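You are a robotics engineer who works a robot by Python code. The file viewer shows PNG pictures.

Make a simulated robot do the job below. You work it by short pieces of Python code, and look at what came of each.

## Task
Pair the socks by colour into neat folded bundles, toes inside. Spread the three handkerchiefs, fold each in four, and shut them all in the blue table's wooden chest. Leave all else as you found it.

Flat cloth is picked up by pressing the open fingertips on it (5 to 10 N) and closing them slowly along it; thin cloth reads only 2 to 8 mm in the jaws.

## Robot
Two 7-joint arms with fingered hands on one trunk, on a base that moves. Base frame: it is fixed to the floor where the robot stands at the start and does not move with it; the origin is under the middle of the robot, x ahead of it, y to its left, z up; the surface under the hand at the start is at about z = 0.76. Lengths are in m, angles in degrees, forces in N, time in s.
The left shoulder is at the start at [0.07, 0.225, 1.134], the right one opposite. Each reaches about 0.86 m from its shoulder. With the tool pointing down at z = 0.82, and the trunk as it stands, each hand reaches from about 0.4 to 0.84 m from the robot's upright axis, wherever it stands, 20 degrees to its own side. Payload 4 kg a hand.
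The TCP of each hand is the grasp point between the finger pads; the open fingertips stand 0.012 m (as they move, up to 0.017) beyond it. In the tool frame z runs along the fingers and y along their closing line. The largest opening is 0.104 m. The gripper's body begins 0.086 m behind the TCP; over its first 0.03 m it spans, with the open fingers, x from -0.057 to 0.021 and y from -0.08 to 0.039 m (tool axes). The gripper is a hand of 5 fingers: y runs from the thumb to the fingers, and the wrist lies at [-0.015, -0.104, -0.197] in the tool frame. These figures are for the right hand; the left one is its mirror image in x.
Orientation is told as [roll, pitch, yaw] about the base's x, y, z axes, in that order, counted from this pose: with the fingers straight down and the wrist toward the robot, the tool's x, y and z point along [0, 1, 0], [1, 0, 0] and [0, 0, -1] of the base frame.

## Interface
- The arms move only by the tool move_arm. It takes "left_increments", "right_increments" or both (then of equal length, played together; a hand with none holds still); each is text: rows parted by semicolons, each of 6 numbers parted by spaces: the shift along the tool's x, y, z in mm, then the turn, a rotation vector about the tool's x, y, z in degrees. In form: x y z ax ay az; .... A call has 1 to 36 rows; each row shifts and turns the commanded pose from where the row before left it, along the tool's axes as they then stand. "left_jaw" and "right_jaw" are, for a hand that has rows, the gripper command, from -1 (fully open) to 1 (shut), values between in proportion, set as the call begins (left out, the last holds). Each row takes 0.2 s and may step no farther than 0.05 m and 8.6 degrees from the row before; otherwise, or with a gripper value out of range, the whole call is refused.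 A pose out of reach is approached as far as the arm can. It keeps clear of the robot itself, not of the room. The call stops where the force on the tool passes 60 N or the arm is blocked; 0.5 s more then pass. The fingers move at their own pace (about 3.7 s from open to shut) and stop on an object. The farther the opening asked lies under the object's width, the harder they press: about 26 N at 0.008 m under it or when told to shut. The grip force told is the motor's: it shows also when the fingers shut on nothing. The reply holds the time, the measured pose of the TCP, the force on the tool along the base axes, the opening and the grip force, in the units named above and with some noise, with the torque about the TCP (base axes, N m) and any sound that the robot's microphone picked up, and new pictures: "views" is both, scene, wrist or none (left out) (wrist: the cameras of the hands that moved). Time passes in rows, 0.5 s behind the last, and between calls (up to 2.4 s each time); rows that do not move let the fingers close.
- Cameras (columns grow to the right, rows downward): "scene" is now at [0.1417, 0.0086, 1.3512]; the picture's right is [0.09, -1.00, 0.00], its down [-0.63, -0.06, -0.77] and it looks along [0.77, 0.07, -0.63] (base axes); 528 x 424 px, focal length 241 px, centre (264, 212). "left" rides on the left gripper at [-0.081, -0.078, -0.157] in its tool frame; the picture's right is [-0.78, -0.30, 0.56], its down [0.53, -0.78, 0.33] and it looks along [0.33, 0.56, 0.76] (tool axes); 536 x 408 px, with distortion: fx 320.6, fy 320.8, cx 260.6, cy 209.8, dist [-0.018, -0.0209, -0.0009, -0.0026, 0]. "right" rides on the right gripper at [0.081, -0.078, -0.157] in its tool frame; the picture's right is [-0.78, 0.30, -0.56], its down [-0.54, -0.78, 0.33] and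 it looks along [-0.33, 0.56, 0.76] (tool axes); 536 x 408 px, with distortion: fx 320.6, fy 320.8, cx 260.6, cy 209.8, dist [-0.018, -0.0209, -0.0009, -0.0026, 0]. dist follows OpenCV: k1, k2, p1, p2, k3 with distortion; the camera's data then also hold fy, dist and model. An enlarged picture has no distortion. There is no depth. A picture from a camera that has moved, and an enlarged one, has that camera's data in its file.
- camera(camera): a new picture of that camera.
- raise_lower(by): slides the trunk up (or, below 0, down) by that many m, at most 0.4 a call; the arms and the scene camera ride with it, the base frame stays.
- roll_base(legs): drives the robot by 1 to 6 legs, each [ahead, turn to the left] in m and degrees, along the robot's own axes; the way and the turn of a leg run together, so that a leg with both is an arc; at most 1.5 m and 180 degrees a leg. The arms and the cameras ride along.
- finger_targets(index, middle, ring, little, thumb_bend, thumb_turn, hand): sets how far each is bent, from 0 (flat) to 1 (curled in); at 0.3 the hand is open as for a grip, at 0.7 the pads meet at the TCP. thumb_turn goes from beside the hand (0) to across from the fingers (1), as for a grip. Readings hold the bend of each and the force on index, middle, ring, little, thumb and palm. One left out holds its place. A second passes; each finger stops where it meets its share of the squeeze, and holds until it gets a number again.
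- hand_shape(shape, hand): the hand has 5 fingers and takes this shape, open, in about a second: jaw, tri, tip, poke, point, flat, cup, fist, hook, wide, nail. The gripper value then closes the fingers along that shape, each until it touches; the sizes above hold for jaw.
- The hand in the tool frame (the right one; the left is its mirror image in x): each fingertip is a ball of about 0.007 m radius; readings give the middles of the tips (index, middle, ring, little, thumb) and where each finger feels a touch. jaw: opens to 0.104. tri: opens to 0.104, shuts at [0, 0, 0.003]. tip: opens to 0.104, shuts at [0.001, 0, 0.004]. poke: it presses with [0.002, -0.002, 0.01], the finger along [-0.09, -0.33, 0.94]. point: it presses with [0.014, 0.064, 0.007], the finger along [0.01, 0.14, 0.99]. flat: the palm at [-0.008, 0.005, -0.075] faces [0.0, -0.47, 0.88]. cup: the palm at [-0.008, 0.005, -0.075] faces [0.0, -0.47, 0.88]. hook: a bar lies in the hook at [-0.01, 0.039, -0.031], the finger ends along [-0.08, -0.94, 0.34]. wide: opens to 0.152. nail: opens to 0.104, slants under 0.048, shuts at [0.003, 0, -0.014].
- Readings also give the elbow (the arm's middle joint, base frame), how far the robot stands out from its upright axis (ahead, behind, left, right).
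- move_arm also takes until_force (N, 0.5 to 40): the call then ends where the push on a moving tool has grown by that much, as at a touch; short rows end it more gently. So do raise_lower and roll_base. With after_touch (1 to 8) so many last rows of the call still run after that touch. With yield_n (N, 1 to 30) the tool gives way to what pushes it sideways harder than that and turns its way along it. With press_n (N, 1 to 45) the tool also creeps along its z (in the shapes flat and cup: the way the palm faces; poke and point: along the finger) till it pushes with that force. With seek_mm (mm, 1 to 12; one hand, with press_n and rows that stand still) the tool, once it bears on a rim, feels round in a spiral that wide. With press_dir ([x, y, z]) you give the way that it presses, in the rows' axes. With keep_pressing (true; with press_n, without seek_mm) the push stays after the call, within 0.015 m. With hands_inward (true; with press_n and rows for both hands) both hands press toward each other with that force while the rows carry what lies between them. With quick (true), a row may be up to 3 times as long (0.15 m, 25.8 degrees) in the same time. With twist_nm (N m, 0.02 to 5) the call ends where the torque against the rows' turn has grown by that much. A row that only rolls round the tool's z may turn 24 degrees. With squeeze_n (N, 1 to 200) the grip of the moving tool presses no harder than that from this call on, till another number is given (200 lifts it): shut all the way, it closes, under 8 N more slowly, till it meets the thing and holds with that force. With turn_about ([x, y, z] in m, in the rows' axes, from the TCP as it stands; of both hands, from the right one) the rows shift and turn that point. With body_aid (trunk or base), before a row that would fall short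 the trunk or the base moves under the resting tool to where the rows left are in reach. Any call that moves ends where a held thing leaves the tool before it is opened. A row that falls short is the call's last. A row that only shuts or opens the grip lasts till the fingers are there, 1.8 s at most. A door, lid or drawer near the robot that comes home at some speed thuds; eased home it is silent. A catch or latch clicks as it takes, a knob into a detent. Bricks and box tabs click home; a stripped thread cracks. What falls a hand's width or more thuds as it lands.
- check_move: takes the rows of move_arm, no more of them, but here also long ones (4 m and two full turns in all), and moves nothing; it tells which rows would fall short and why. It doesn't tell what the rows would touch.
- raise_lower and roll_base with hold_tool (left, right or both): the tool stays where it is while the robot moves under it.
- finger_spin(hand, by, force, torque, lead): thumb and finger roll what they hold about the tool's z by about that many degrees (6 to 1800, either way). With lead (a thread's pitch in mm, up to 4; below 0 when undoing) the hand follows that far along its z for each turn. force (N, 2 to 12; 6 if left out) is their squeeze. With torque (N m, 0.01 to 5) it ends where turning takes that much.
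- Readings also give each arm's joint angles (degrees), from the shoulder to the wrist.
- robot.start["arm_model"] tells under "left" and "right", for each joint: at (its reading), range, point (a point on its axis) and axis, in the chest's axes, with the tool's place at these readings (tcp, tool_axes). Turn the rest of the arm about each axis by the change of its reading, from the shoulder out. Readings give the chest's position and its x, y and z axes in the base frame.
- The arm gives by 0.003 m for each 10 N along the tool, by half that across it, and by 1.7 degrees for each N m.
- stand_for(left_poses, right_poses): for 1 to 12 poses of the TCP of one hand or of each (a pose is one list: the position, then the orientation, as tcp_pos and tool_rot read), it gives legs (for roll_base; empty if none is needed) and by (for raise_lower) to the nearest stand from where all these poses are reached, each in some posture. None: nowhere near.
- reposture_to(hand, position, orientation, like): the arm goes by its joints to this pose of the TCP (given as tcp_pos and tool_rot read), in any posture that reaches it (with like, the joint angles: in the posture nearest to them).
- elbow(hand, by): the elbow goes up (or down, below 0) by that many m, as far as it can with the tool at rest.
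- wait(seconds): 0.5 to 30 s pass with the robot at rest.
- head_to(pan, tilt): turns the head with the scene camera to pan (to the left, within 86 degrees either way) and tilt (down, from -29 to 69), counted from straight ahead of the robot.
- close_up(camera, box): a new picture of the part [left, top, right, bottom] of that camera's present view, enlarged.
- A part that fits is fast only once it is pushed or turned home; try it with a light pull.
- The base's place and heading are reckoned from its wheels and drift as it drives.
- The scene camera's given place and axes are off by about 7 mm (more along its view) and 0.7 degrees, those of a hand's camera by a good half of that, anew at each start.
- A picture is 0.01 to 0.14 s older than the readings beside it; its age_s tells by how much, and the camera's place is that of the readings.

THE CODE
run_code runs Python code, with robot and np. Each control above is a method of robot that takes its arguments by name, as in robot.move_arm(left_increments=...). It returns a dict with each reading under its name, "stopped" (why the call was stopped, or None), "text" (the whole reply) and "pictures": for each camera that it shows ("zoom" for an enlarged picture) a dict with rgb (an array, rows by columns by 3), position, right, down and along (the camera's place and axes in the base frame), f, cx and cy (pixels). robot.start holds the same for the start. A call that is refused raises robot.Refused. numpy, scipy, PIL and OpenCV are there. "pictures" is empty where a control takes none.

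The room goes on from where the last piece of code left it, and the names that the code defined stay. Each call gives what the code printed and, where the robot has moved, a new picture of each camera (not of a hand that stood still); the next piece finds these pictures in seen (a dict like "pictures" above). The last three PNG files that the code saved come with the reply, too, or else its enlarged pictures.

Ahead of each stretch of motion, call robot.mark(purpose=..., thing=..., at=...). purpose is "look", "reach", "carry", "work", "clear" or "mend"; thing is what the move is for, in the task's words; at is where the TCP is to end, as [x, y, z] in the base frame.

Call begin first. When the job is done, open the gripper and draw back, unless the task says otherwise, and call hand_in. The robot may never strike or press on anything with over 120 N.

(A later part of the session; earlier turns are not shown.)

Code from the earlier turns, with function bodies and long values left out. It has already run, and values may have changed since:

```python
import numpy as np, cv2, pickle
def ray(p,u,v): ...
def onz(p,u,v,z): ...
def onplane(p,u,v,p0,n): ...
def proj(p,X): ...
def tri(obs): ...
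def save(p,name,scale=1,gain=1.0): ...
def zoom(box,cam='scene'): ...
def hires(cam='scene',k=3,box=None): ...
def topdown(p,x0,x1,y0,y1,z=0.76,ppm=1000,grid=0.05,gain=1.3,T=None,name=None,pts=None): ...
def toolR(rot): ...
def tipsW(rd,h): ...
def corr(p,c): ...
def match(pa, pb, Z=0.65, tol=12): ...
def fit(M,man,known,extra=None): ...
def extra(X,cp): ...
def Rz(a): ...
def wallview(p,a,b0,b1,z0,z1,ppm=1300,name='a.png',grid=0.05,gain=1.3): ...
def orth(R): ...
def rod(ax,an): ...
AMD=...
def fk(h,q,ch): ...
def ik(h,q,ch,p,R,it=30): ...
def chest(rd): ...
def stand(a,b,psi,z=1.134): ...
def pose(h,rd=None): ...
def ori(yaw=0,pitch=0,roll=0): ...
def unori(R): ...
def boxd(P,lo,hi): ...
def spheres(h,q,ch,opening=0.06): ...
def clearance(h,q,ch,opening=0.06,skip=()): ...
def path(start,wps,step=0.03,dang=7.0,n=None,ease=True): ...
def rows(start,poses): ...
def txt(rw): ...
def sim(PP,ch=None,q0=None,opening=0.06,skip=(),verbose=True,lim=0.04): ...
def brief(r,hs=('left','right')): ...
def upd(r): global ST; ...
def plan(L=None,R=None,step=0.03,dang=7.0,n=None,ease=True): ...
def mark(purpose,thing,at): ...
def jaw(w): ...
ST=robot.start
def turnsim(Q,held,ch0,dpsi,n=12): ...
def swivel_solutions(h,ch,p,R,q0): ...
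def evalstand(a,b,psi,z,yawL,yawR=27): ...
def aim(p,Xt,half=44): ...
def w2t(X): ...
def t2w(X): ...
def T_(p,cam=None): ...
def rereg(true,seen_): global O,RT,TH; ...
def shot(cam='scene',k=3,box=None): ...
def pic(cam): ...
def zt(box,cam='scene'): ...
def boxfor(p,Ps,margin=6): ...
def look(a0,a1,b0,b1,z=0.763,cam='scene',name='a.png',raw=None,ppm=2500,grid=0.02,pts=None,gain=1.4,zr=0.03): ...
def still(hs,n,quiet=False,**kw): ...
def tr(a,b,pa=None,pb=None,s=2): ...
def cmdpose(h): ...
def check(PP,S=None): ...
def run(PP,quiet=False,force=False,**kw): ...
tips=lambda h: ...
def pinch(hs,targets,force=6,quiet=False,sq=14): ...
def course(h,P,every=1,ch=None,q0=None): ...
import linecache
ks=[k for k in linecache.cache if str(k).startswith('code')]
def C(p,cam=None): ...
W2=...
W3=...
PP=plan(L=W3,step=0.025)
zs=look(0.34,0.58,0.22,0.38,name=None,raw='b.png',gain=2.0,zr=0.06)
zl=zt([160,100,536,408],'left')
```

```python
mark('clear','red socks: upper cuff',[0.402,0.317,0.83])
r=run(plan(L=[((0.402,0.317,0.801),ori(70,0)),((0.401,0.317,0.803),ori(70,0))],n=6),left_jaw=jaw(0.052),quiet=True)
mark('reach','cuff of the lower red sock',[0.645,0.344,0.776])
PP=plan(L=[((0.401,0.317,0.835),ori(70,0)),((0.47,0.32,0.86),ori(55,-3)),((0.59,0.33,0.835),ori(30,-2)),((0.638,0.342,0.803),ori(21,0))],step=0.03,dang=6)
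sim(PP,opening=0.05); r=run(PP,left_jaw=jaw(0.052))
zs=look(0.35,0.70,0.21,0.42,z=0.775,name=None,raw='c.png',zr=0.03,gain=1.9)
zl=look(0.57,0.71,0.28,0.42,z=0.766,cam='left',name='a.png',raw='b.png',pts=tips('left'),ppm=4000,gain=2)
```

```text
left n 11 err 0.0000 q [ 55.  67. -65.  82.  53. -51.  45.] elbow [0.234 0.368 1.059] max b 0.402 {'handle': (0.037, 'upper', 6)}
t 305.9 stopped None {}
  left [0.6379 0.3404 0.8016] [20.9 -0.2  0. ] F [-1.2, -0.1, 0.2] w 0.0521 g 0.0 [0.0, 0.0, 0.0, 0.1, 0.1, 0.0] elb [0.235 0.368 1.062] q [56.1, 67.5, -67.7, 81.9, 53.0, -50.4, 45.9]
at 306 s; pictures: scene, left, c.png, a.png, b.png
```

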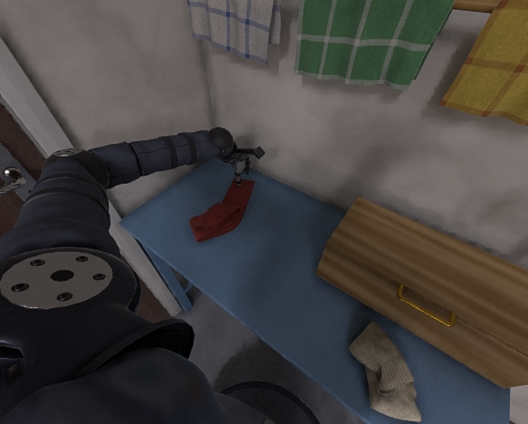

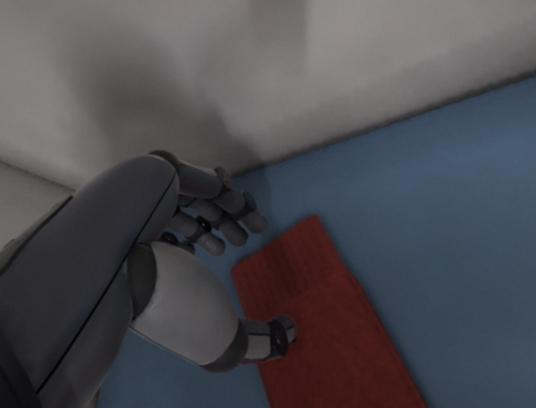

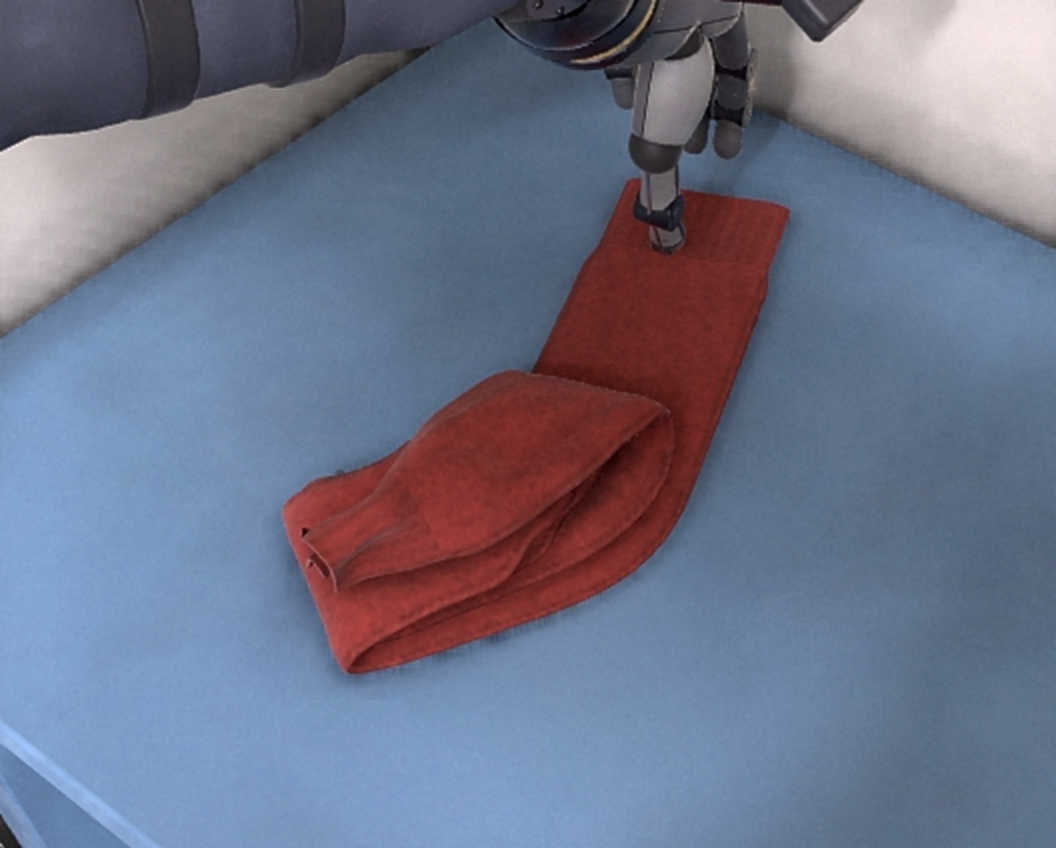

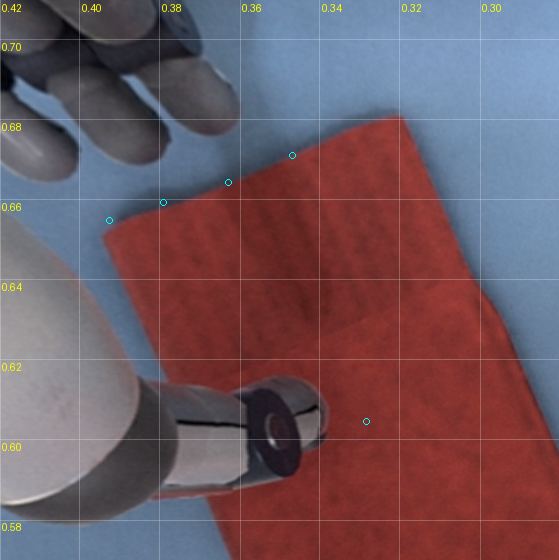

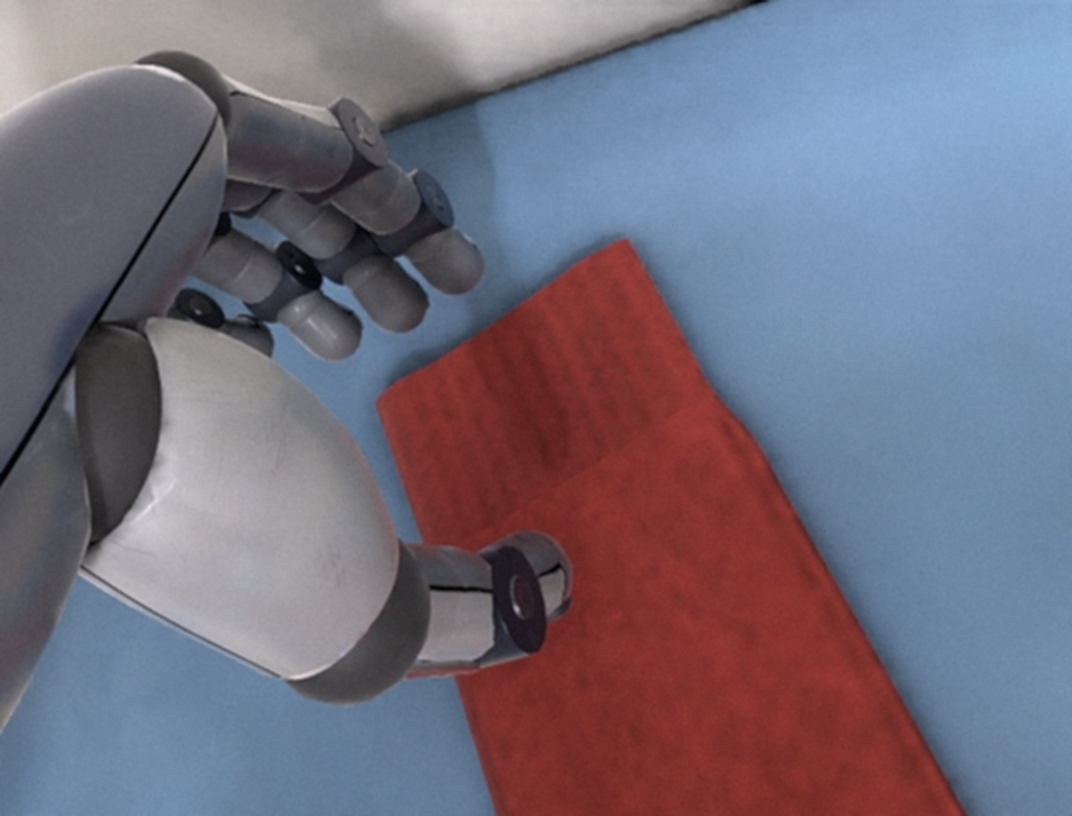

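```python
print(onz(zs,510/2,371/2,0.785),onz(zs,668/2,408/2,0.785))
r=run(plan(L=[([0.651,0.348,0.79],ori(22,0)),([0.6535,0.349,0.783],ori(22,0))],n=4),left_jaw=jaw(0.03),quiet=True)
r=pinch('left',([0.6535,0.349,0.7755],ori(22,0)),force=6,sq=14)
mark('work','fold the lower red cuff over the bundle',[0.44,0.312,0.815])
PP=plan(L=[([0.644,0.345,0.805],ori(21,3)),([0.595,0.332,0.862],ori(13,12)),([0.52,0.318,0.878],ori(3,24)),([0.465,0.312,0.845],ori(-5,34)),([0.447,0.311,0.822],ori(-9,38))],step=0.015,dang=5)
sim(PP,opening=0.01); r=run(PP)
zs=look(0.35,0.62,0.21,0.42,z=0.785,name='a.png',raw='c.png',zr=0.03,ppm=2800,pts=tips('left'),gain=1.9)
zl=zt([180,130,480,400],'left'); save(zl,'b.png',2,1.9)
```

```text
[0.5106 0.3368 0.785 ] [0.5336 0.2695 0.785 ]
t 311.1 stopped None {}
  left [0.6533 0.3488 0.7737] [21.8  0.2 -0. ] F [-1.0, -0.5, 5.6] w 0.0 g 14.0 [0.0, 0.0, 0.1, 0.1, 0.1, 0.1] elb [0.251 0.357 1.046] q [54.7, 63.1, -67.7, 74.3, 52.0, -46.8, 44.5]
left [[-0.0057, 0.0047, 0.0049], [0.0108, 0.0026, 0.0042], [0.0277, -0.0004, -0.0004], [0.0427, 0.0021, -0.0122], [-0.0001, -0.0092, 0.0045]]
left n 20 err 0.0002 q [  54.  102. -108.  113.  -93.  -38.  171.] elbow [0.066 0.397 1.162] max b 0.401 {'wall': (0.038, 'fing', 0), 'handle': (0.037, 'upper', 5), 'table': (0.039, 'thumb', 0)}
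t 315.6 stopped None {}
  left [0.4473 0.3098 0.8222] [-8.7 37.9 -0.3] F [-2.7, 0.2, -1.0] w 0.0 g 14.2 [0.0, 0.0, 0.0, 0.0, 0.0, 0.0] elb [0.033 0.393 1.135] q [81.7, 106.3, -129.8, 113.0, -99.3, -29.4, 171.8]
at 316 s; pictures: scene, left, a.png, c.png, b.png
```

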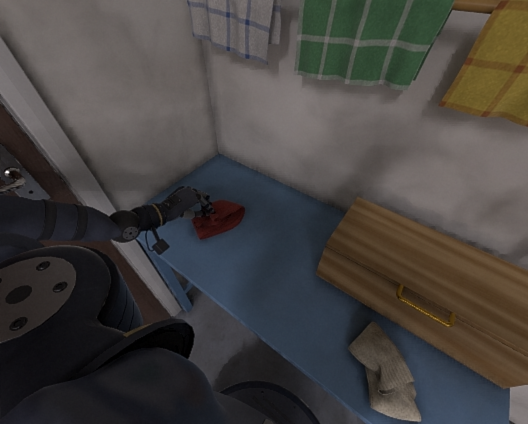

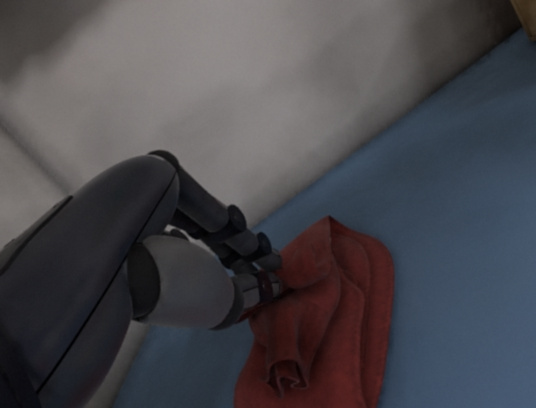

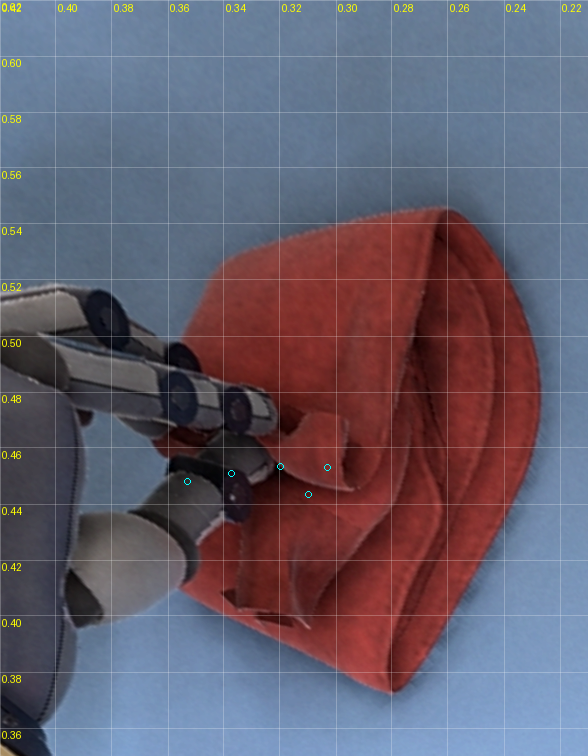

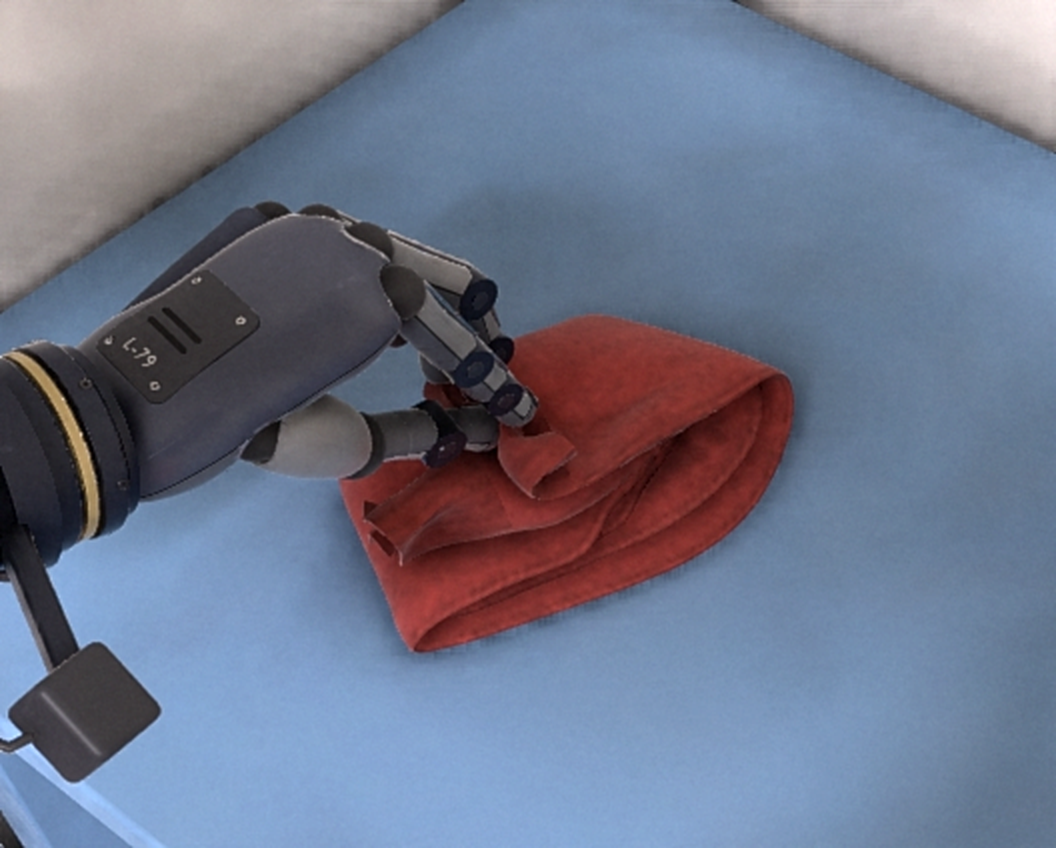

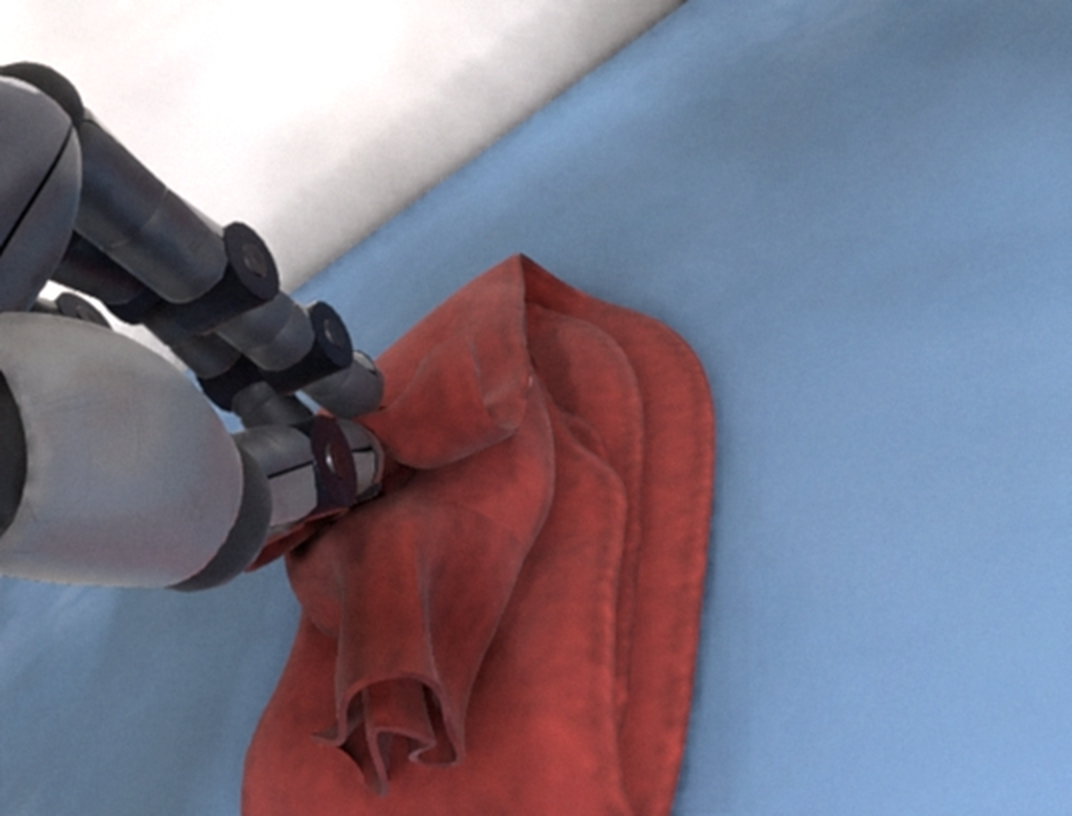

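```python
PP=plan(L=[([0.439,0.311,0.818],ori(-9,32))],step=0.008,dang=4); sim(PP,opening=0.01)
r=run(PP,quiet=True)
mark('clear','lower red cuff',[0.45,0.31,0.86])
PP=plan(L=[([0.436,0.311,0.824],ori(-9,31)),([0.431,0.311,0.834],ori(-9,30))],n=4)
r=run(PP,left_jaw=jaw(0.036),quiet=True)
PP=plan(L=[([0.445,0.311,0.856],ori(0,8)),([0.47,0.311,0.852],ori(10,-15))],step=0.02,dang=6.5)
sim(PP,opening=0.03); r=run(PP)
zs=look(0.35,0.60,0.21,0.40,z=0.79,name='a.png',raw='c.png',zr=0.03,ppm=3200,pts=tips('left'),gain=1.9)
zl=zt([180,130,500,408],'left'); save(zl,'b.png',2,1.9)
```

```text
left n 2 err 0.0002 q [  77.  108. -123.  115.  -96.  -22.  170.] elbow [0.029 0.392 1.144] max b 0.393 {}
left n 9 err 0.0002 q [-35. 145. -25. 110.   5.   4. 143.] elbow [0.277 0.268 1.342] max b 0.388 {}
t 320.8 stopped None {}
  left [0.4701 0.3112 0.8515] [  9.6 -15.3  -0.1] F [-0.4, 0.5, -1.1] w 0.0361 g 0.2 [0.1, 0.0, 0.1, 0.1, 0.0, 0.0] elb [0.281 0.263 1.342] q [-35.5, 145.9, -25.1, 109.9, 19.9, 5.0, 128.4]
at 321 s; pictures: scene, left, a.png, c.png, b.png
```

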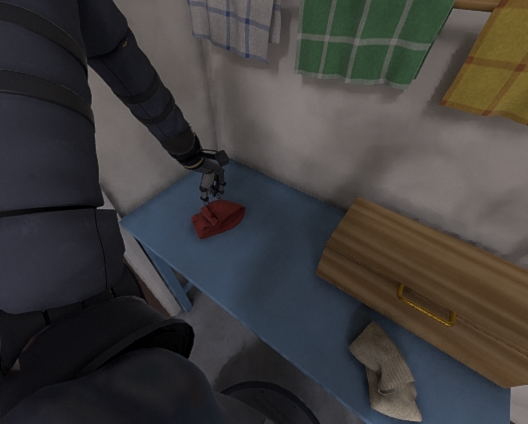

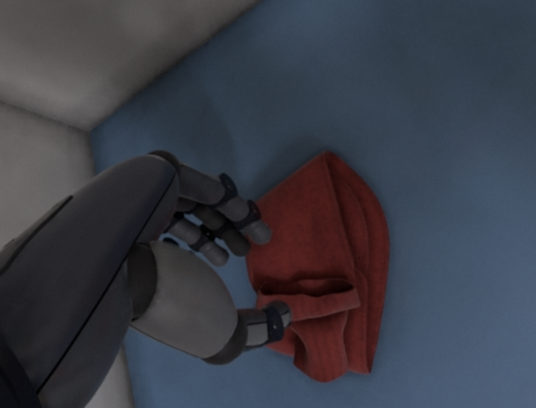

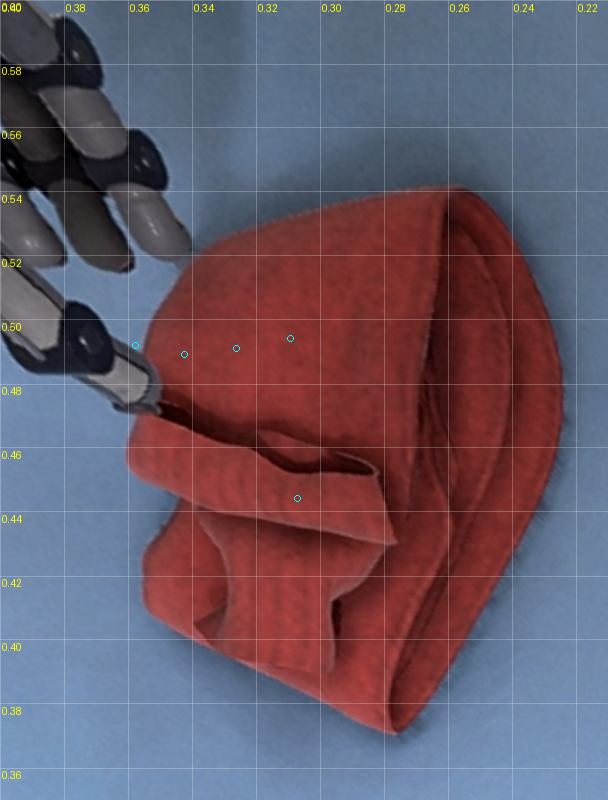

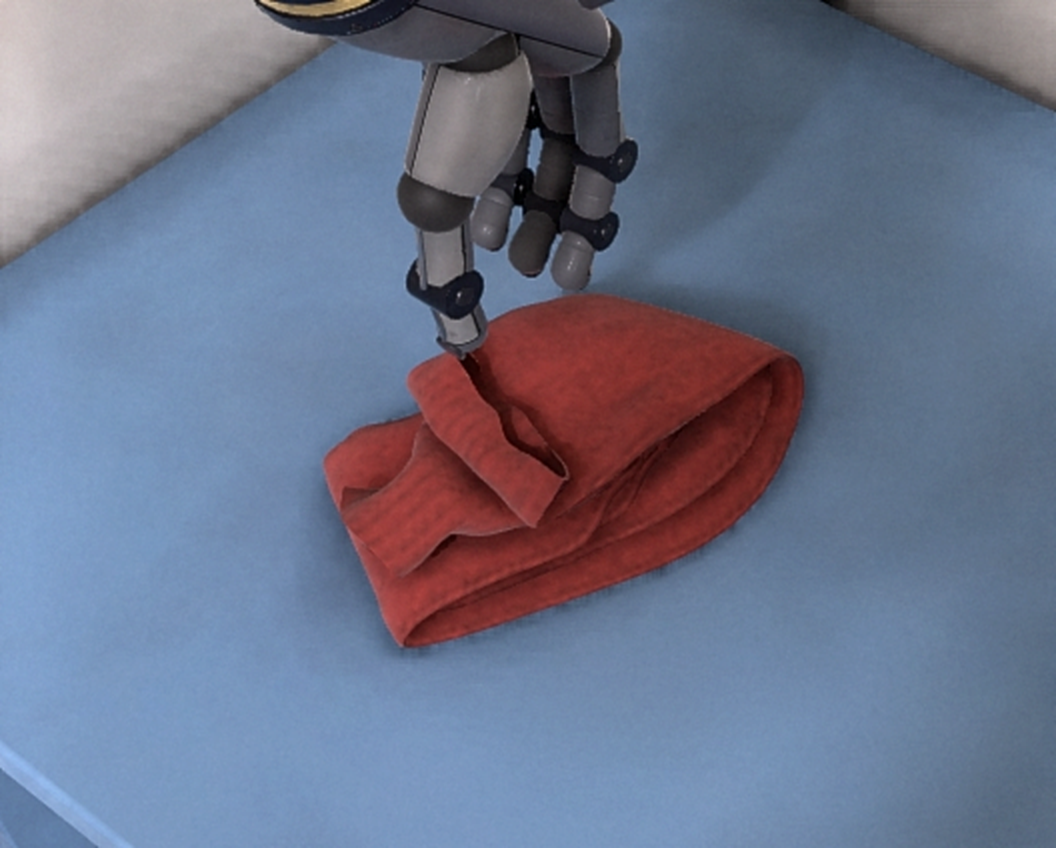

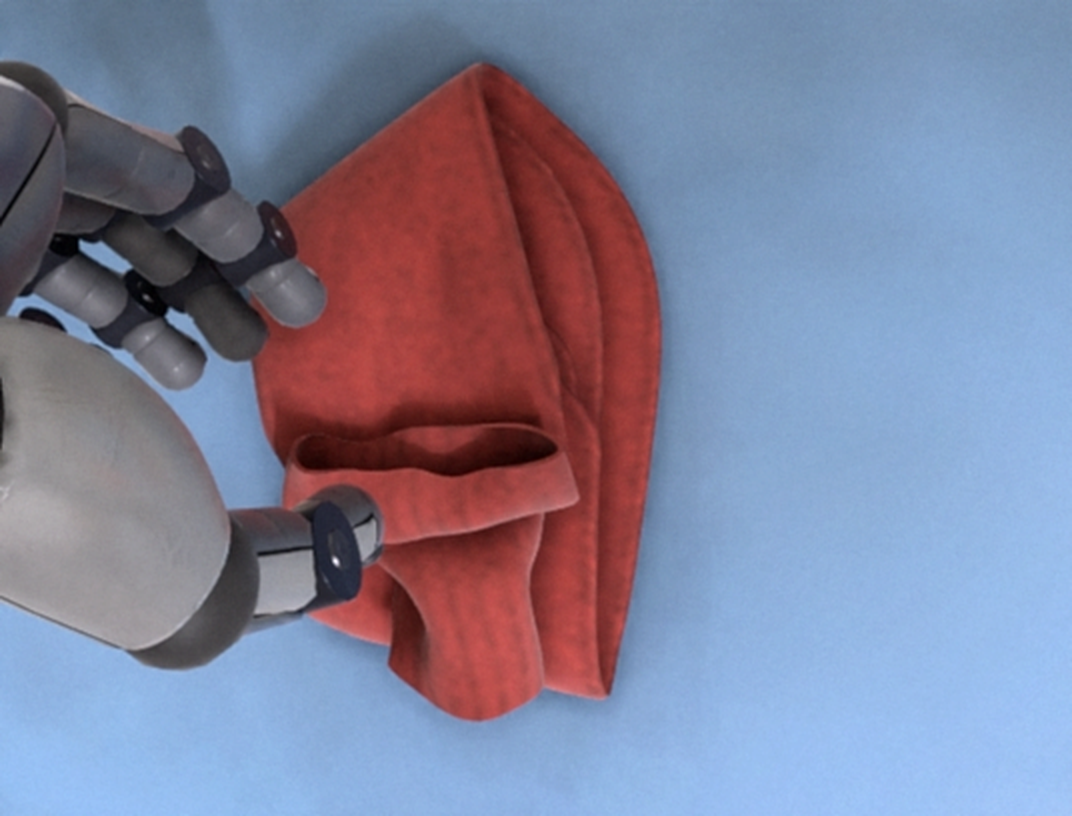

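```python
for a_,b_ in (((567,475),(565,450)),((535,525),(578,500)),((500,425),(440,473)),((515,407),(440,427)),((462,355),(297,440)),((408,378),(285,500)),((405,645),(608,697)),((775,352),(483,65))): x_=tr(a_,b_)
```

```text
[0.4442 0.2725 0.8064] [0.0007 0.0007]
[0.4315 0.2778 0.7892] [0.0005 0.0005]
[0.4469 0.3035 0.8078] [0.0005 0.0005]
[0.4555 0.301  0.8102] [0.003 0.003]
[0.4657 0.3413 0.8019] [0.0006 0.0006]
[0.4518 0.3553 0.793 ] [0.001 0.001]
[0.3813 0.2938 0.7649] [0.0009 0.0009]
[0.5408 0.2612 0.7918] [0.0026 0.0026]
at 321 s; pictures: none, as the robot has not moved
```

```python
W1=[([0.512,0.297,0.835],ori(-5,0)),([0.513,0.296,0.8125],ori(-10,4)),([0.50,0.298,0.811],ori(-10,4)),([0.468,0.304,0.812],ori(-10,3)),([0.459,0.305,0.812],ori(-10,0))]
PP=plan(L=W1,step=0.014,dang=5); Q=sim(PP,opening=0.066)
W2=[([0.459,0.305,0.793],ori(-10,0)),([0.43,0.20,0.793],ori(-25,0)),([0.39,0.07,0.793],ori(-48,0)),([0.375,-0.045,0.793],ori(-62,0))]
P2=path(PP['left'][-1],W2,step=0.025); sim({'left':P2},q0=Q,opening=0.066)
_=course('left',PP['left']+P2,2); print(check({'left':PP['left']+P2}))
```

```text
left n 11 err 0.0000 q [-20. 116. -28. 113.  -3.  -4. 108.] elbow [0.176 0.371 1.258] max b 0.379 {}
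left n 17 err 0.0041 q [-65. 146.  23. 137.  -5. -26. 100.] elbow [0.37  0.249 1.236] max b 0.377 {'chest': (0.032, 'fing', 14)}
1 [0.492 0.304 0.849] [-34. 139. -21. 110.  16.  -0. 123.]
3 [0.51  0.298 0.84 ] [-32. 129. -17. 110.   9.  -4. 117.]
5 [0.513 0.296 0.817] [-32. 117. -13. 108.  -0.  -5. 109.]
7 [0.493 0.299 0.811] [-26. 113. -20. 110.  -3.  -5. 107.]
9 [0.466 0.304 0.812] [-17. 113. -29. 113.  -4.  -5. 107.]
11 [0.459 0.305 0.797] [-23. 114. -26. 112.  -3.  -5. 107.]
13 [0.453 0.281 0.793] [-24. 114. -25. 115.  -5.  -7. 106.]
15 [0.437 0.223 0.793] [-29. 115. -20. 123.  -7. -10. 103.]
17 [0.422 0.175 0.793] [-35. 117. -14. 128.  -8. -13. 101.]
19 [0.406 0.13  0.793] [-42. 119.  -7. 132.  -9. -15.  98.]
21 [0.393 0.084 0.793] [-50. 124.   2. 135. -10. -18.  97.]
23 [0.384 0.038 0.793] [-57. 131.  10. 137.  -9. -21.  97.]
25 [ 0.378 -0.009  0.793] [-63. 139.  18. 138.  -7. -25.  98.]
27 [ 0.375 -0.045  0.793] [-65. 146.  23. 137.  -5. -26. 100.]
True
at 321 s; pictures: scene
```

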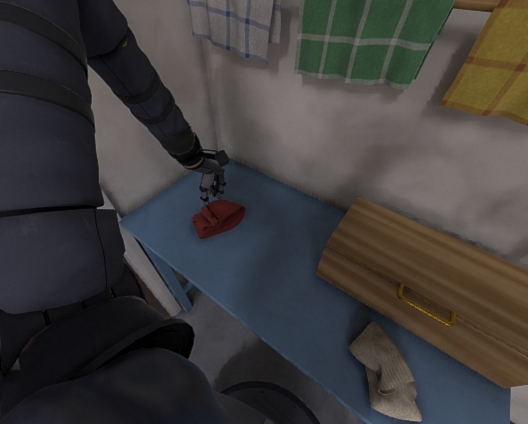

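```python
mark('work','stroke the red cuff flat',[0.459,0.305,0.812])
r=run(PP,left_jaw=jaw(0.062))
zs=look(0.35,0.60,0.21,0.40,z=0.79,name=None,raw='c.png',zr=0.03,gain=1.9)
zl=zt([180,130,500,408],'left'); save(zl,'b.png',2,1.9); print(np.round(tips('left'),3))
```

```text
t 323.4 stopped None {}
  left [0.4585 0.3052 0.811 ] [-10.1  -0.2   0.2] F [0.0, 0.3, -0.7] w 0.0612 g 0.0 [0.1, 0.0, 0.0, 0.0, 0.1, 0.0] elb [0.176 0.371 1.258] q [-20.1, 116.4, -28.4, 113.4, -1.0, -4.1, 106.2]
[[0.494 0.293 0.807]
 [0.498 0.309 0.806]
 [0.502 0.325 0.81 ]
 [0.505 0.34  0.823]
 [0.42  0.312 0.808]]
at 323 s; pictures: scene, left, c.png, b.png
```

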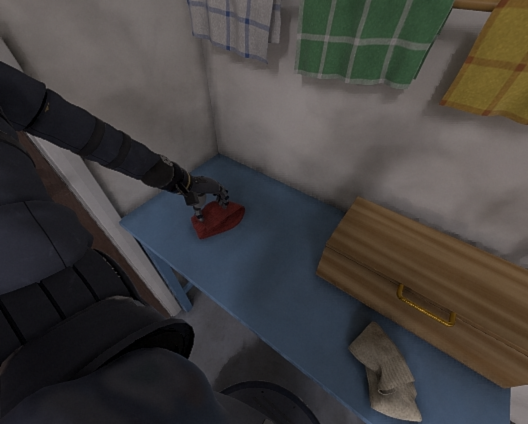

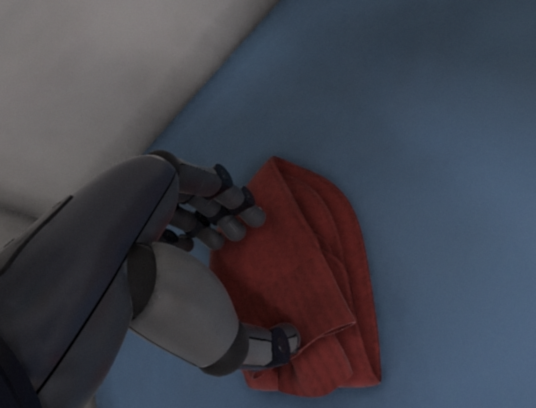

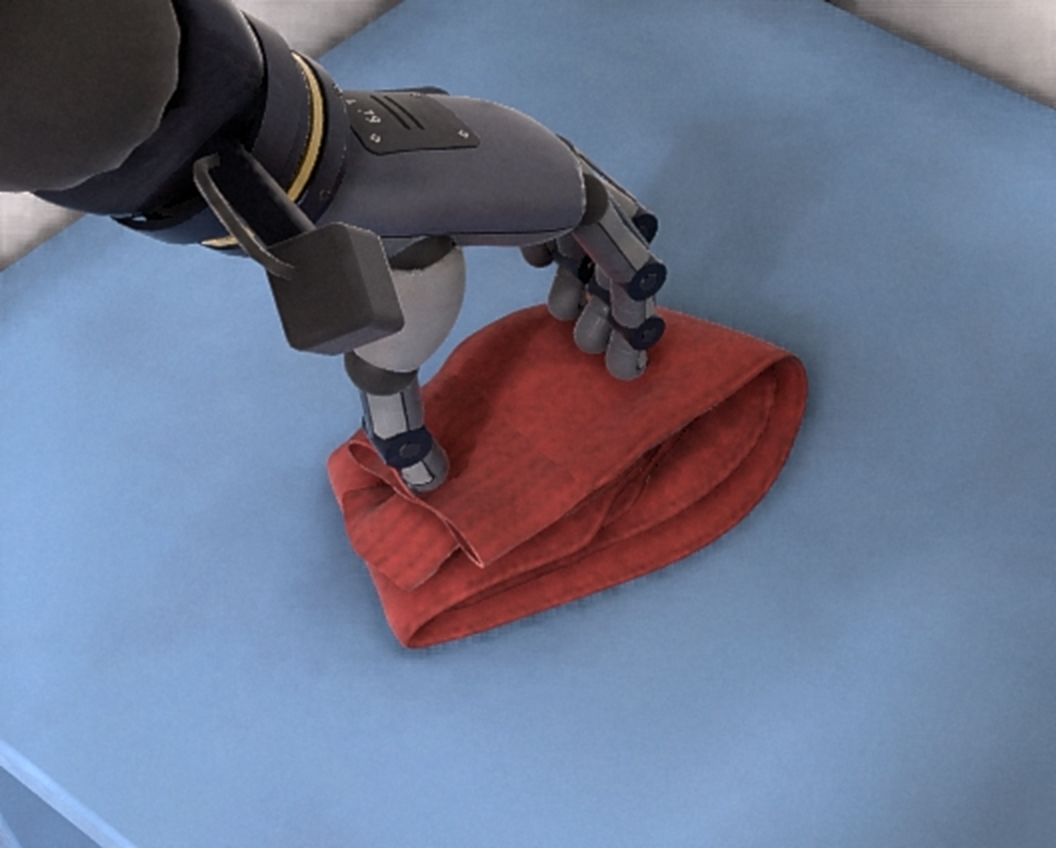

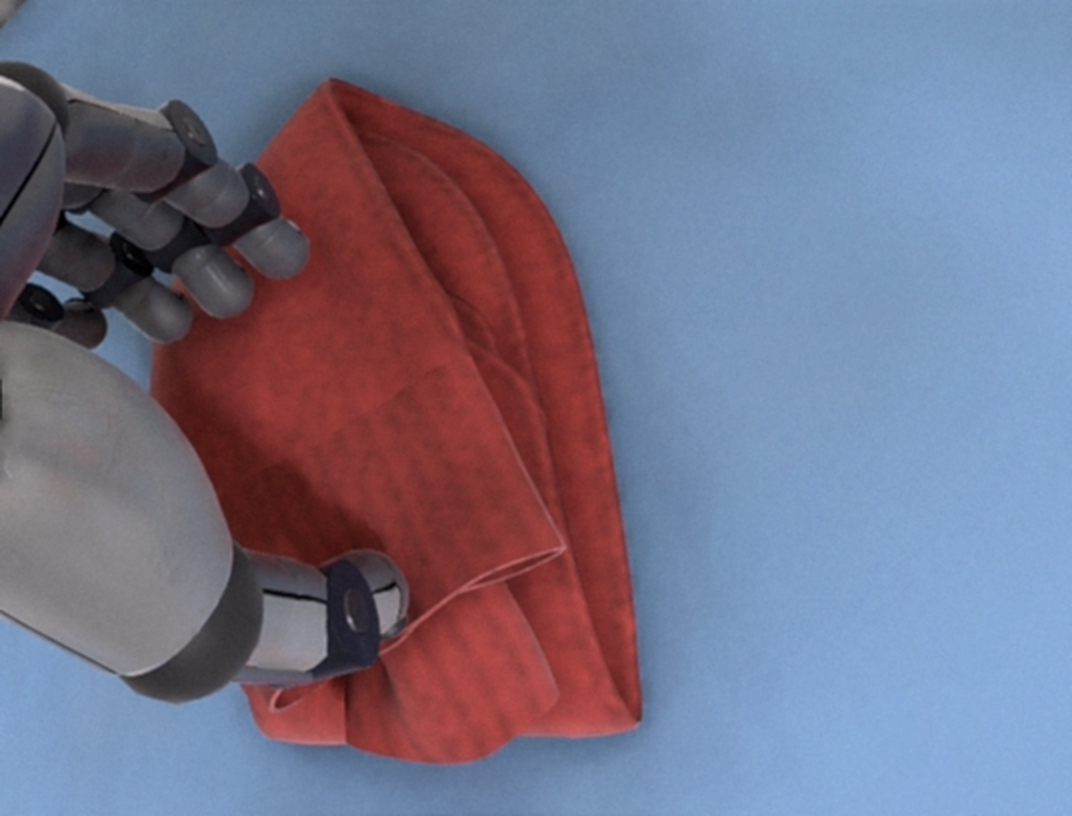

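```python
zs=look(0.26,0.52,-0.36,0.12,z=0.775,name='a.png',raw=None,zr=0.03,ppm=2000,gain=1.9)
```

```text
at 323 s; pictures: a.png
```

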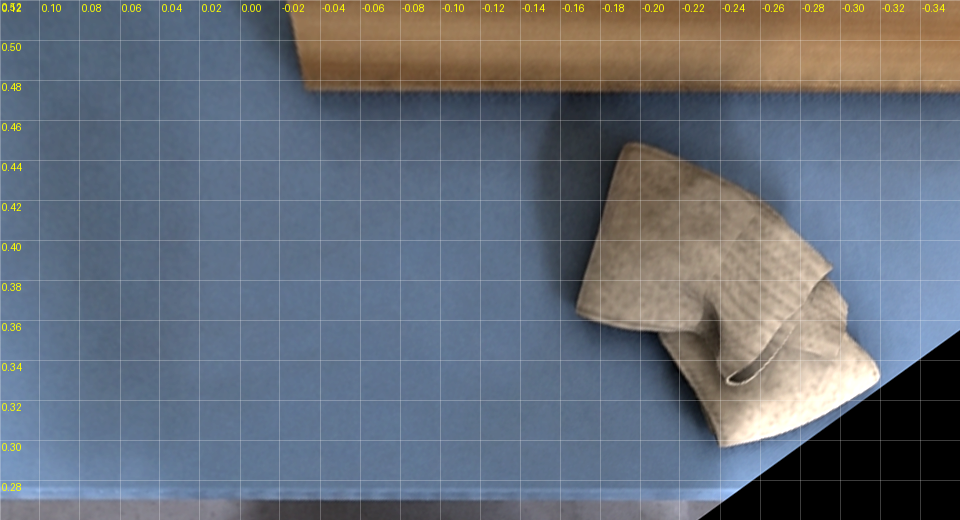

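```python
def swivel(h,q,dz,ch=None):
    ch=ch or chest(ST); p,R,P_,A_=fk(h,q,ch); z0=P_[3][2]; q=q.copy(); rng=AMD[h]['rng']
    for i in range(600):
        p0,R0,P_,A_=fk(h,q,ch)
        if (P_[3][2]-z0-dz)*np.sign(dz)>=0: break
        J=np.vstack([np.cross(A_,p0-P_).T,0.3*A_.T]); nv=np.linalg.svd(J)[2][-1]
        g=(fk(h,q+1e-4*nv,ch)[2][3][2]-P_[3][2])
        if abs(g)<1e-8: break
        qn=q+0.02*nv*np.sign(g)*np.sign(dz)
        if (qn<rng[:,0]+.04).any() or (qn>rng[:,1]-.04).any(): break
        q,_=ik(h,qn,ch,p,R)
    return q
qn=np.radians(ST['left_joint angles'])
W2=[([0.465,0.304,0.793],ori(-10,0)),([0.435,0.20,0.793],ori(-25,0)),([0.395,0.07,0.793],ori(-48,0)),([0.387,-0.066,0.793],ori(-62,0))]
P2=path(pose('left'),W2,step=0.025)
for dz in (0,-0.1,-0.15,-0.2):
    q1=swivel('left',qn,dz) if dz else qn
    print(dz,np.degrees(q1).round(),fk('left',q1,chest(ST))[2][3].round(3)); sim({'left':P2},q0={'left':q1},opening=0.066)
```

```text
0 [-20. 116. -28. 113.  -1.  -4. 106.] [0.176 0.371 1.258]
left n 17 err 0.0167 q [-65. 146.  27. 136.   3. -24.  94.] elbow [0.371 0.247 1.236] max b 0.376 {'chest': (0.019, 'fing', 16)}
-0.1 [ 48.  99. -77. 113.  73. -26.  16.] [0.093 0.401 1.158]
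left n 17 err 0.0001 q [ 50.  56. -80. 135.  46. -53.  20.] elbow [0.269 0.332 1.007] max b 0.402 {'handle': (0.031, 'upper', 11), 'chest': (0.021, 'fing', 14)}
-0.15 [ 108.  101. -129.  113.   72.  -36.    9.] [0.071 0.398 1.108]
left n 17 err 0.0000 q [  90.   50. -124.  135.   35.  -36.   47.] elbow [0.335 0.314 1.123] max b 0.402 {'chest': (0.021, 'fing', 14)}
-0.2 [ 130.  107. -144.  113.   70.  -43.    5.] [0.059 0.391 1.069]
left n 17 err 0.0000 q [  93.   49. -128.  135.   33.  -35.   50.] elbow [0.34  0.309 1.133] max b 0.401 {'handle': (0.029, 'upper', 0), 'chest': (0.021, 'fing', 14)}
at 323 s; pictures: none, as the robot has not moved
```

```python
mark('reach','red sock bundle',[0.465,0.304,0.795])
r=upd(robot.elbow(hand='left',by=-0.10)); brief(r,['left'])
r=run(plan(L=[([0.465,0.304,0.813],ori(-10,0)),([0.466,0.304,0.80],ori(-10,0))],n=3),quiet=True)
r=still('left',3,press_n=3.5)
print(cmdpose('left')[0])
zl=zt([180,130,500,408],'left'); save(zl,'b.png',2,1.9)
```

```text
t 326.5 stopped None {}
  left [0.4587 0.305  0.811 ] [-10.1  -0.2   0.2] F [-1.5, -0.1, -0.9] w 0.0612 g 0.1 [0.1, 0.0, 0.0, 0.0, 0.0, 0.1] elb [0.096 0.401 1.16 ] q [45.4, 98.4, -74.6, 113.3, 72.6, -25.1, 16.1]
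t 328.5 stopped None {'left_mean force': [-0.77, 1.96, 0.34], 'right_mean force': [0.48, -2.03, 0.15]}
  left [0.4663 0.3042 0.7955] [-9.6  0.1 -0.2] F [-1.1, 1.6, 0.2] w 0.0612 g 0.0 [0.0, 0.1, 0.0, 0.0, 0.0, 0.0] elb [0.106 0.402 1.15 ] q [44.4, 95.9, -75.2, 111.1, 69.7, -23.7, 18.7]
[0.466  0.3033 0.7961]
at 329 s; pictures: scene, left, b.png
```

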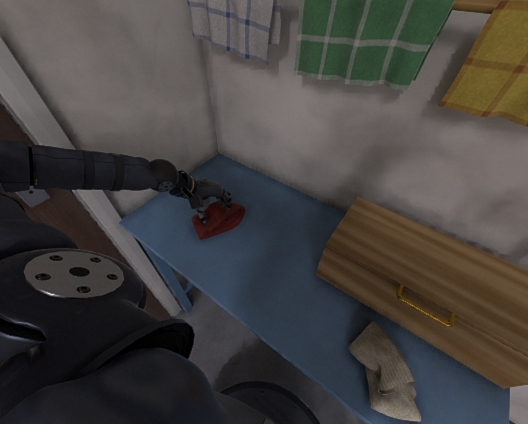

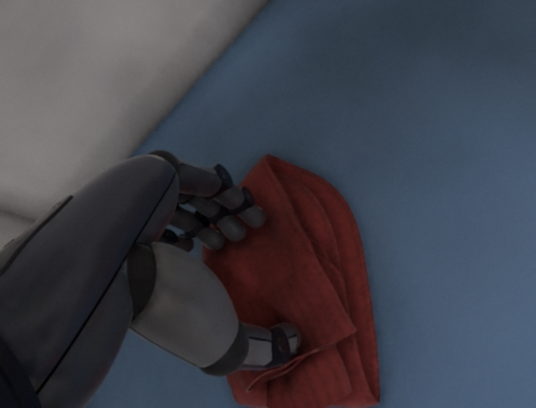

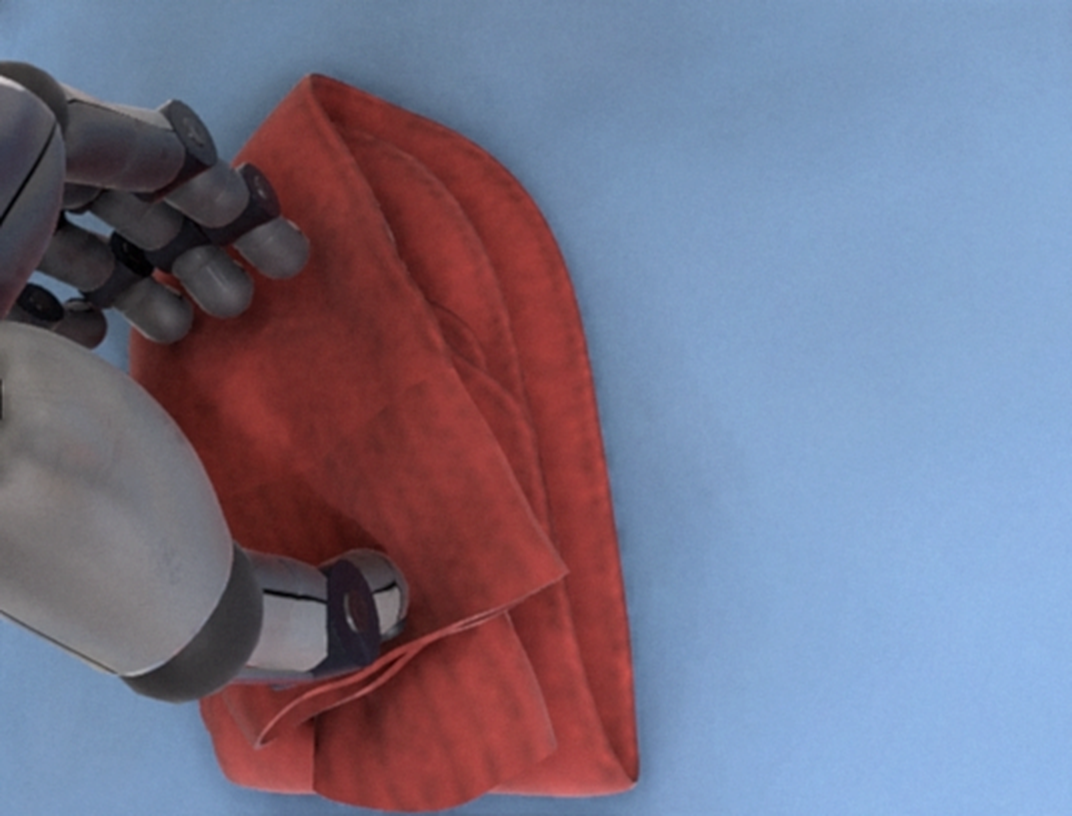

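```python
r=run(plan(L=[([0.466,0.304,0.783],ori(-10,0))],n=5,ease=False),until_force=5)
print(cmdpose('left')[0])
zl=zt([180,130,500,408],'left'); save(zl,'b.png',2,1.9)
```

```text
t 330.4 stopped stopped in row 5 (left hand): the force on the tool changed by as much as was asked; the commanded pose now lies on the row's line, as far along as the tool got {'stopped in row 5 (left hand)': "the force on the tool changed by as much as was asked; the commanded pose now lies on the row's line, as far along as the tool got"}
  left [0.4662 0.3039 0.7851] [-10.1   0.1  -0.1] F [-0.2, 0.7, 2.4] w 0.0623 g 0.0 [0.0, 0.0, 0.0, 0.0, 0.0, 0.1] elb [0.11  0.402 1.146] q [43.6, 94.8, -75.8, 110.0, 68.8, -22.5, 18.6]
[0.466  0.3044 0.7842]
at 330 s; pictures: scene, left, b.png
```

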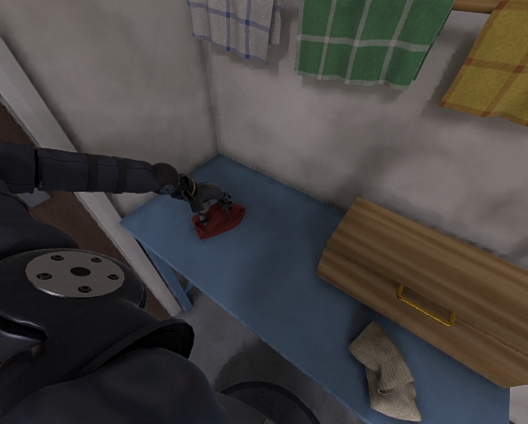

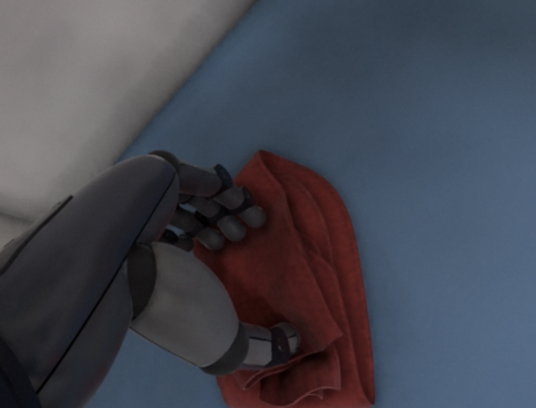

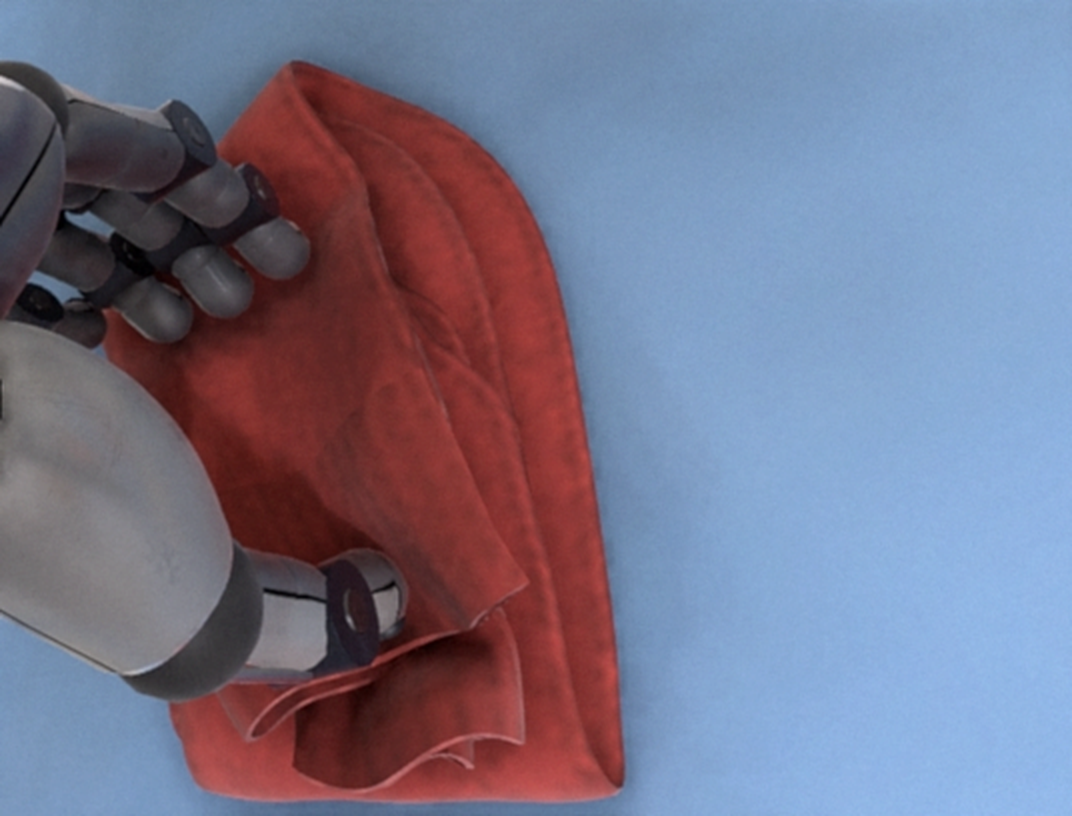

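```python
mark('carry','red sock bundle',[0.385,-0.066,0.786])
r=run(plan(L=[([0.462,0.29,0.7858],ori(-12,0)),([0.448,0.24,0.7858],ori(-19,0))],step=0.018))
zl=zt([180,130,500,408],'left'); save(zl,'b.png',2,1.9)
```

```text
t 331.9 stopped None {}
  left [0.4474 0.2404 0.7856] [-19.   -0.1   0.3] F [0.2, 3.0, 1.1] w 0.0631 g 0.0 [0.0, 0.0, 0.1, 0.0, 0.1, 0.0] elb [0.112 0.402 1.143] q [42.7, 94.1, -75.7, 119.0, 59.5, -24.5, 22.9]
at 332 s; pictures: scene, left, b.png
```

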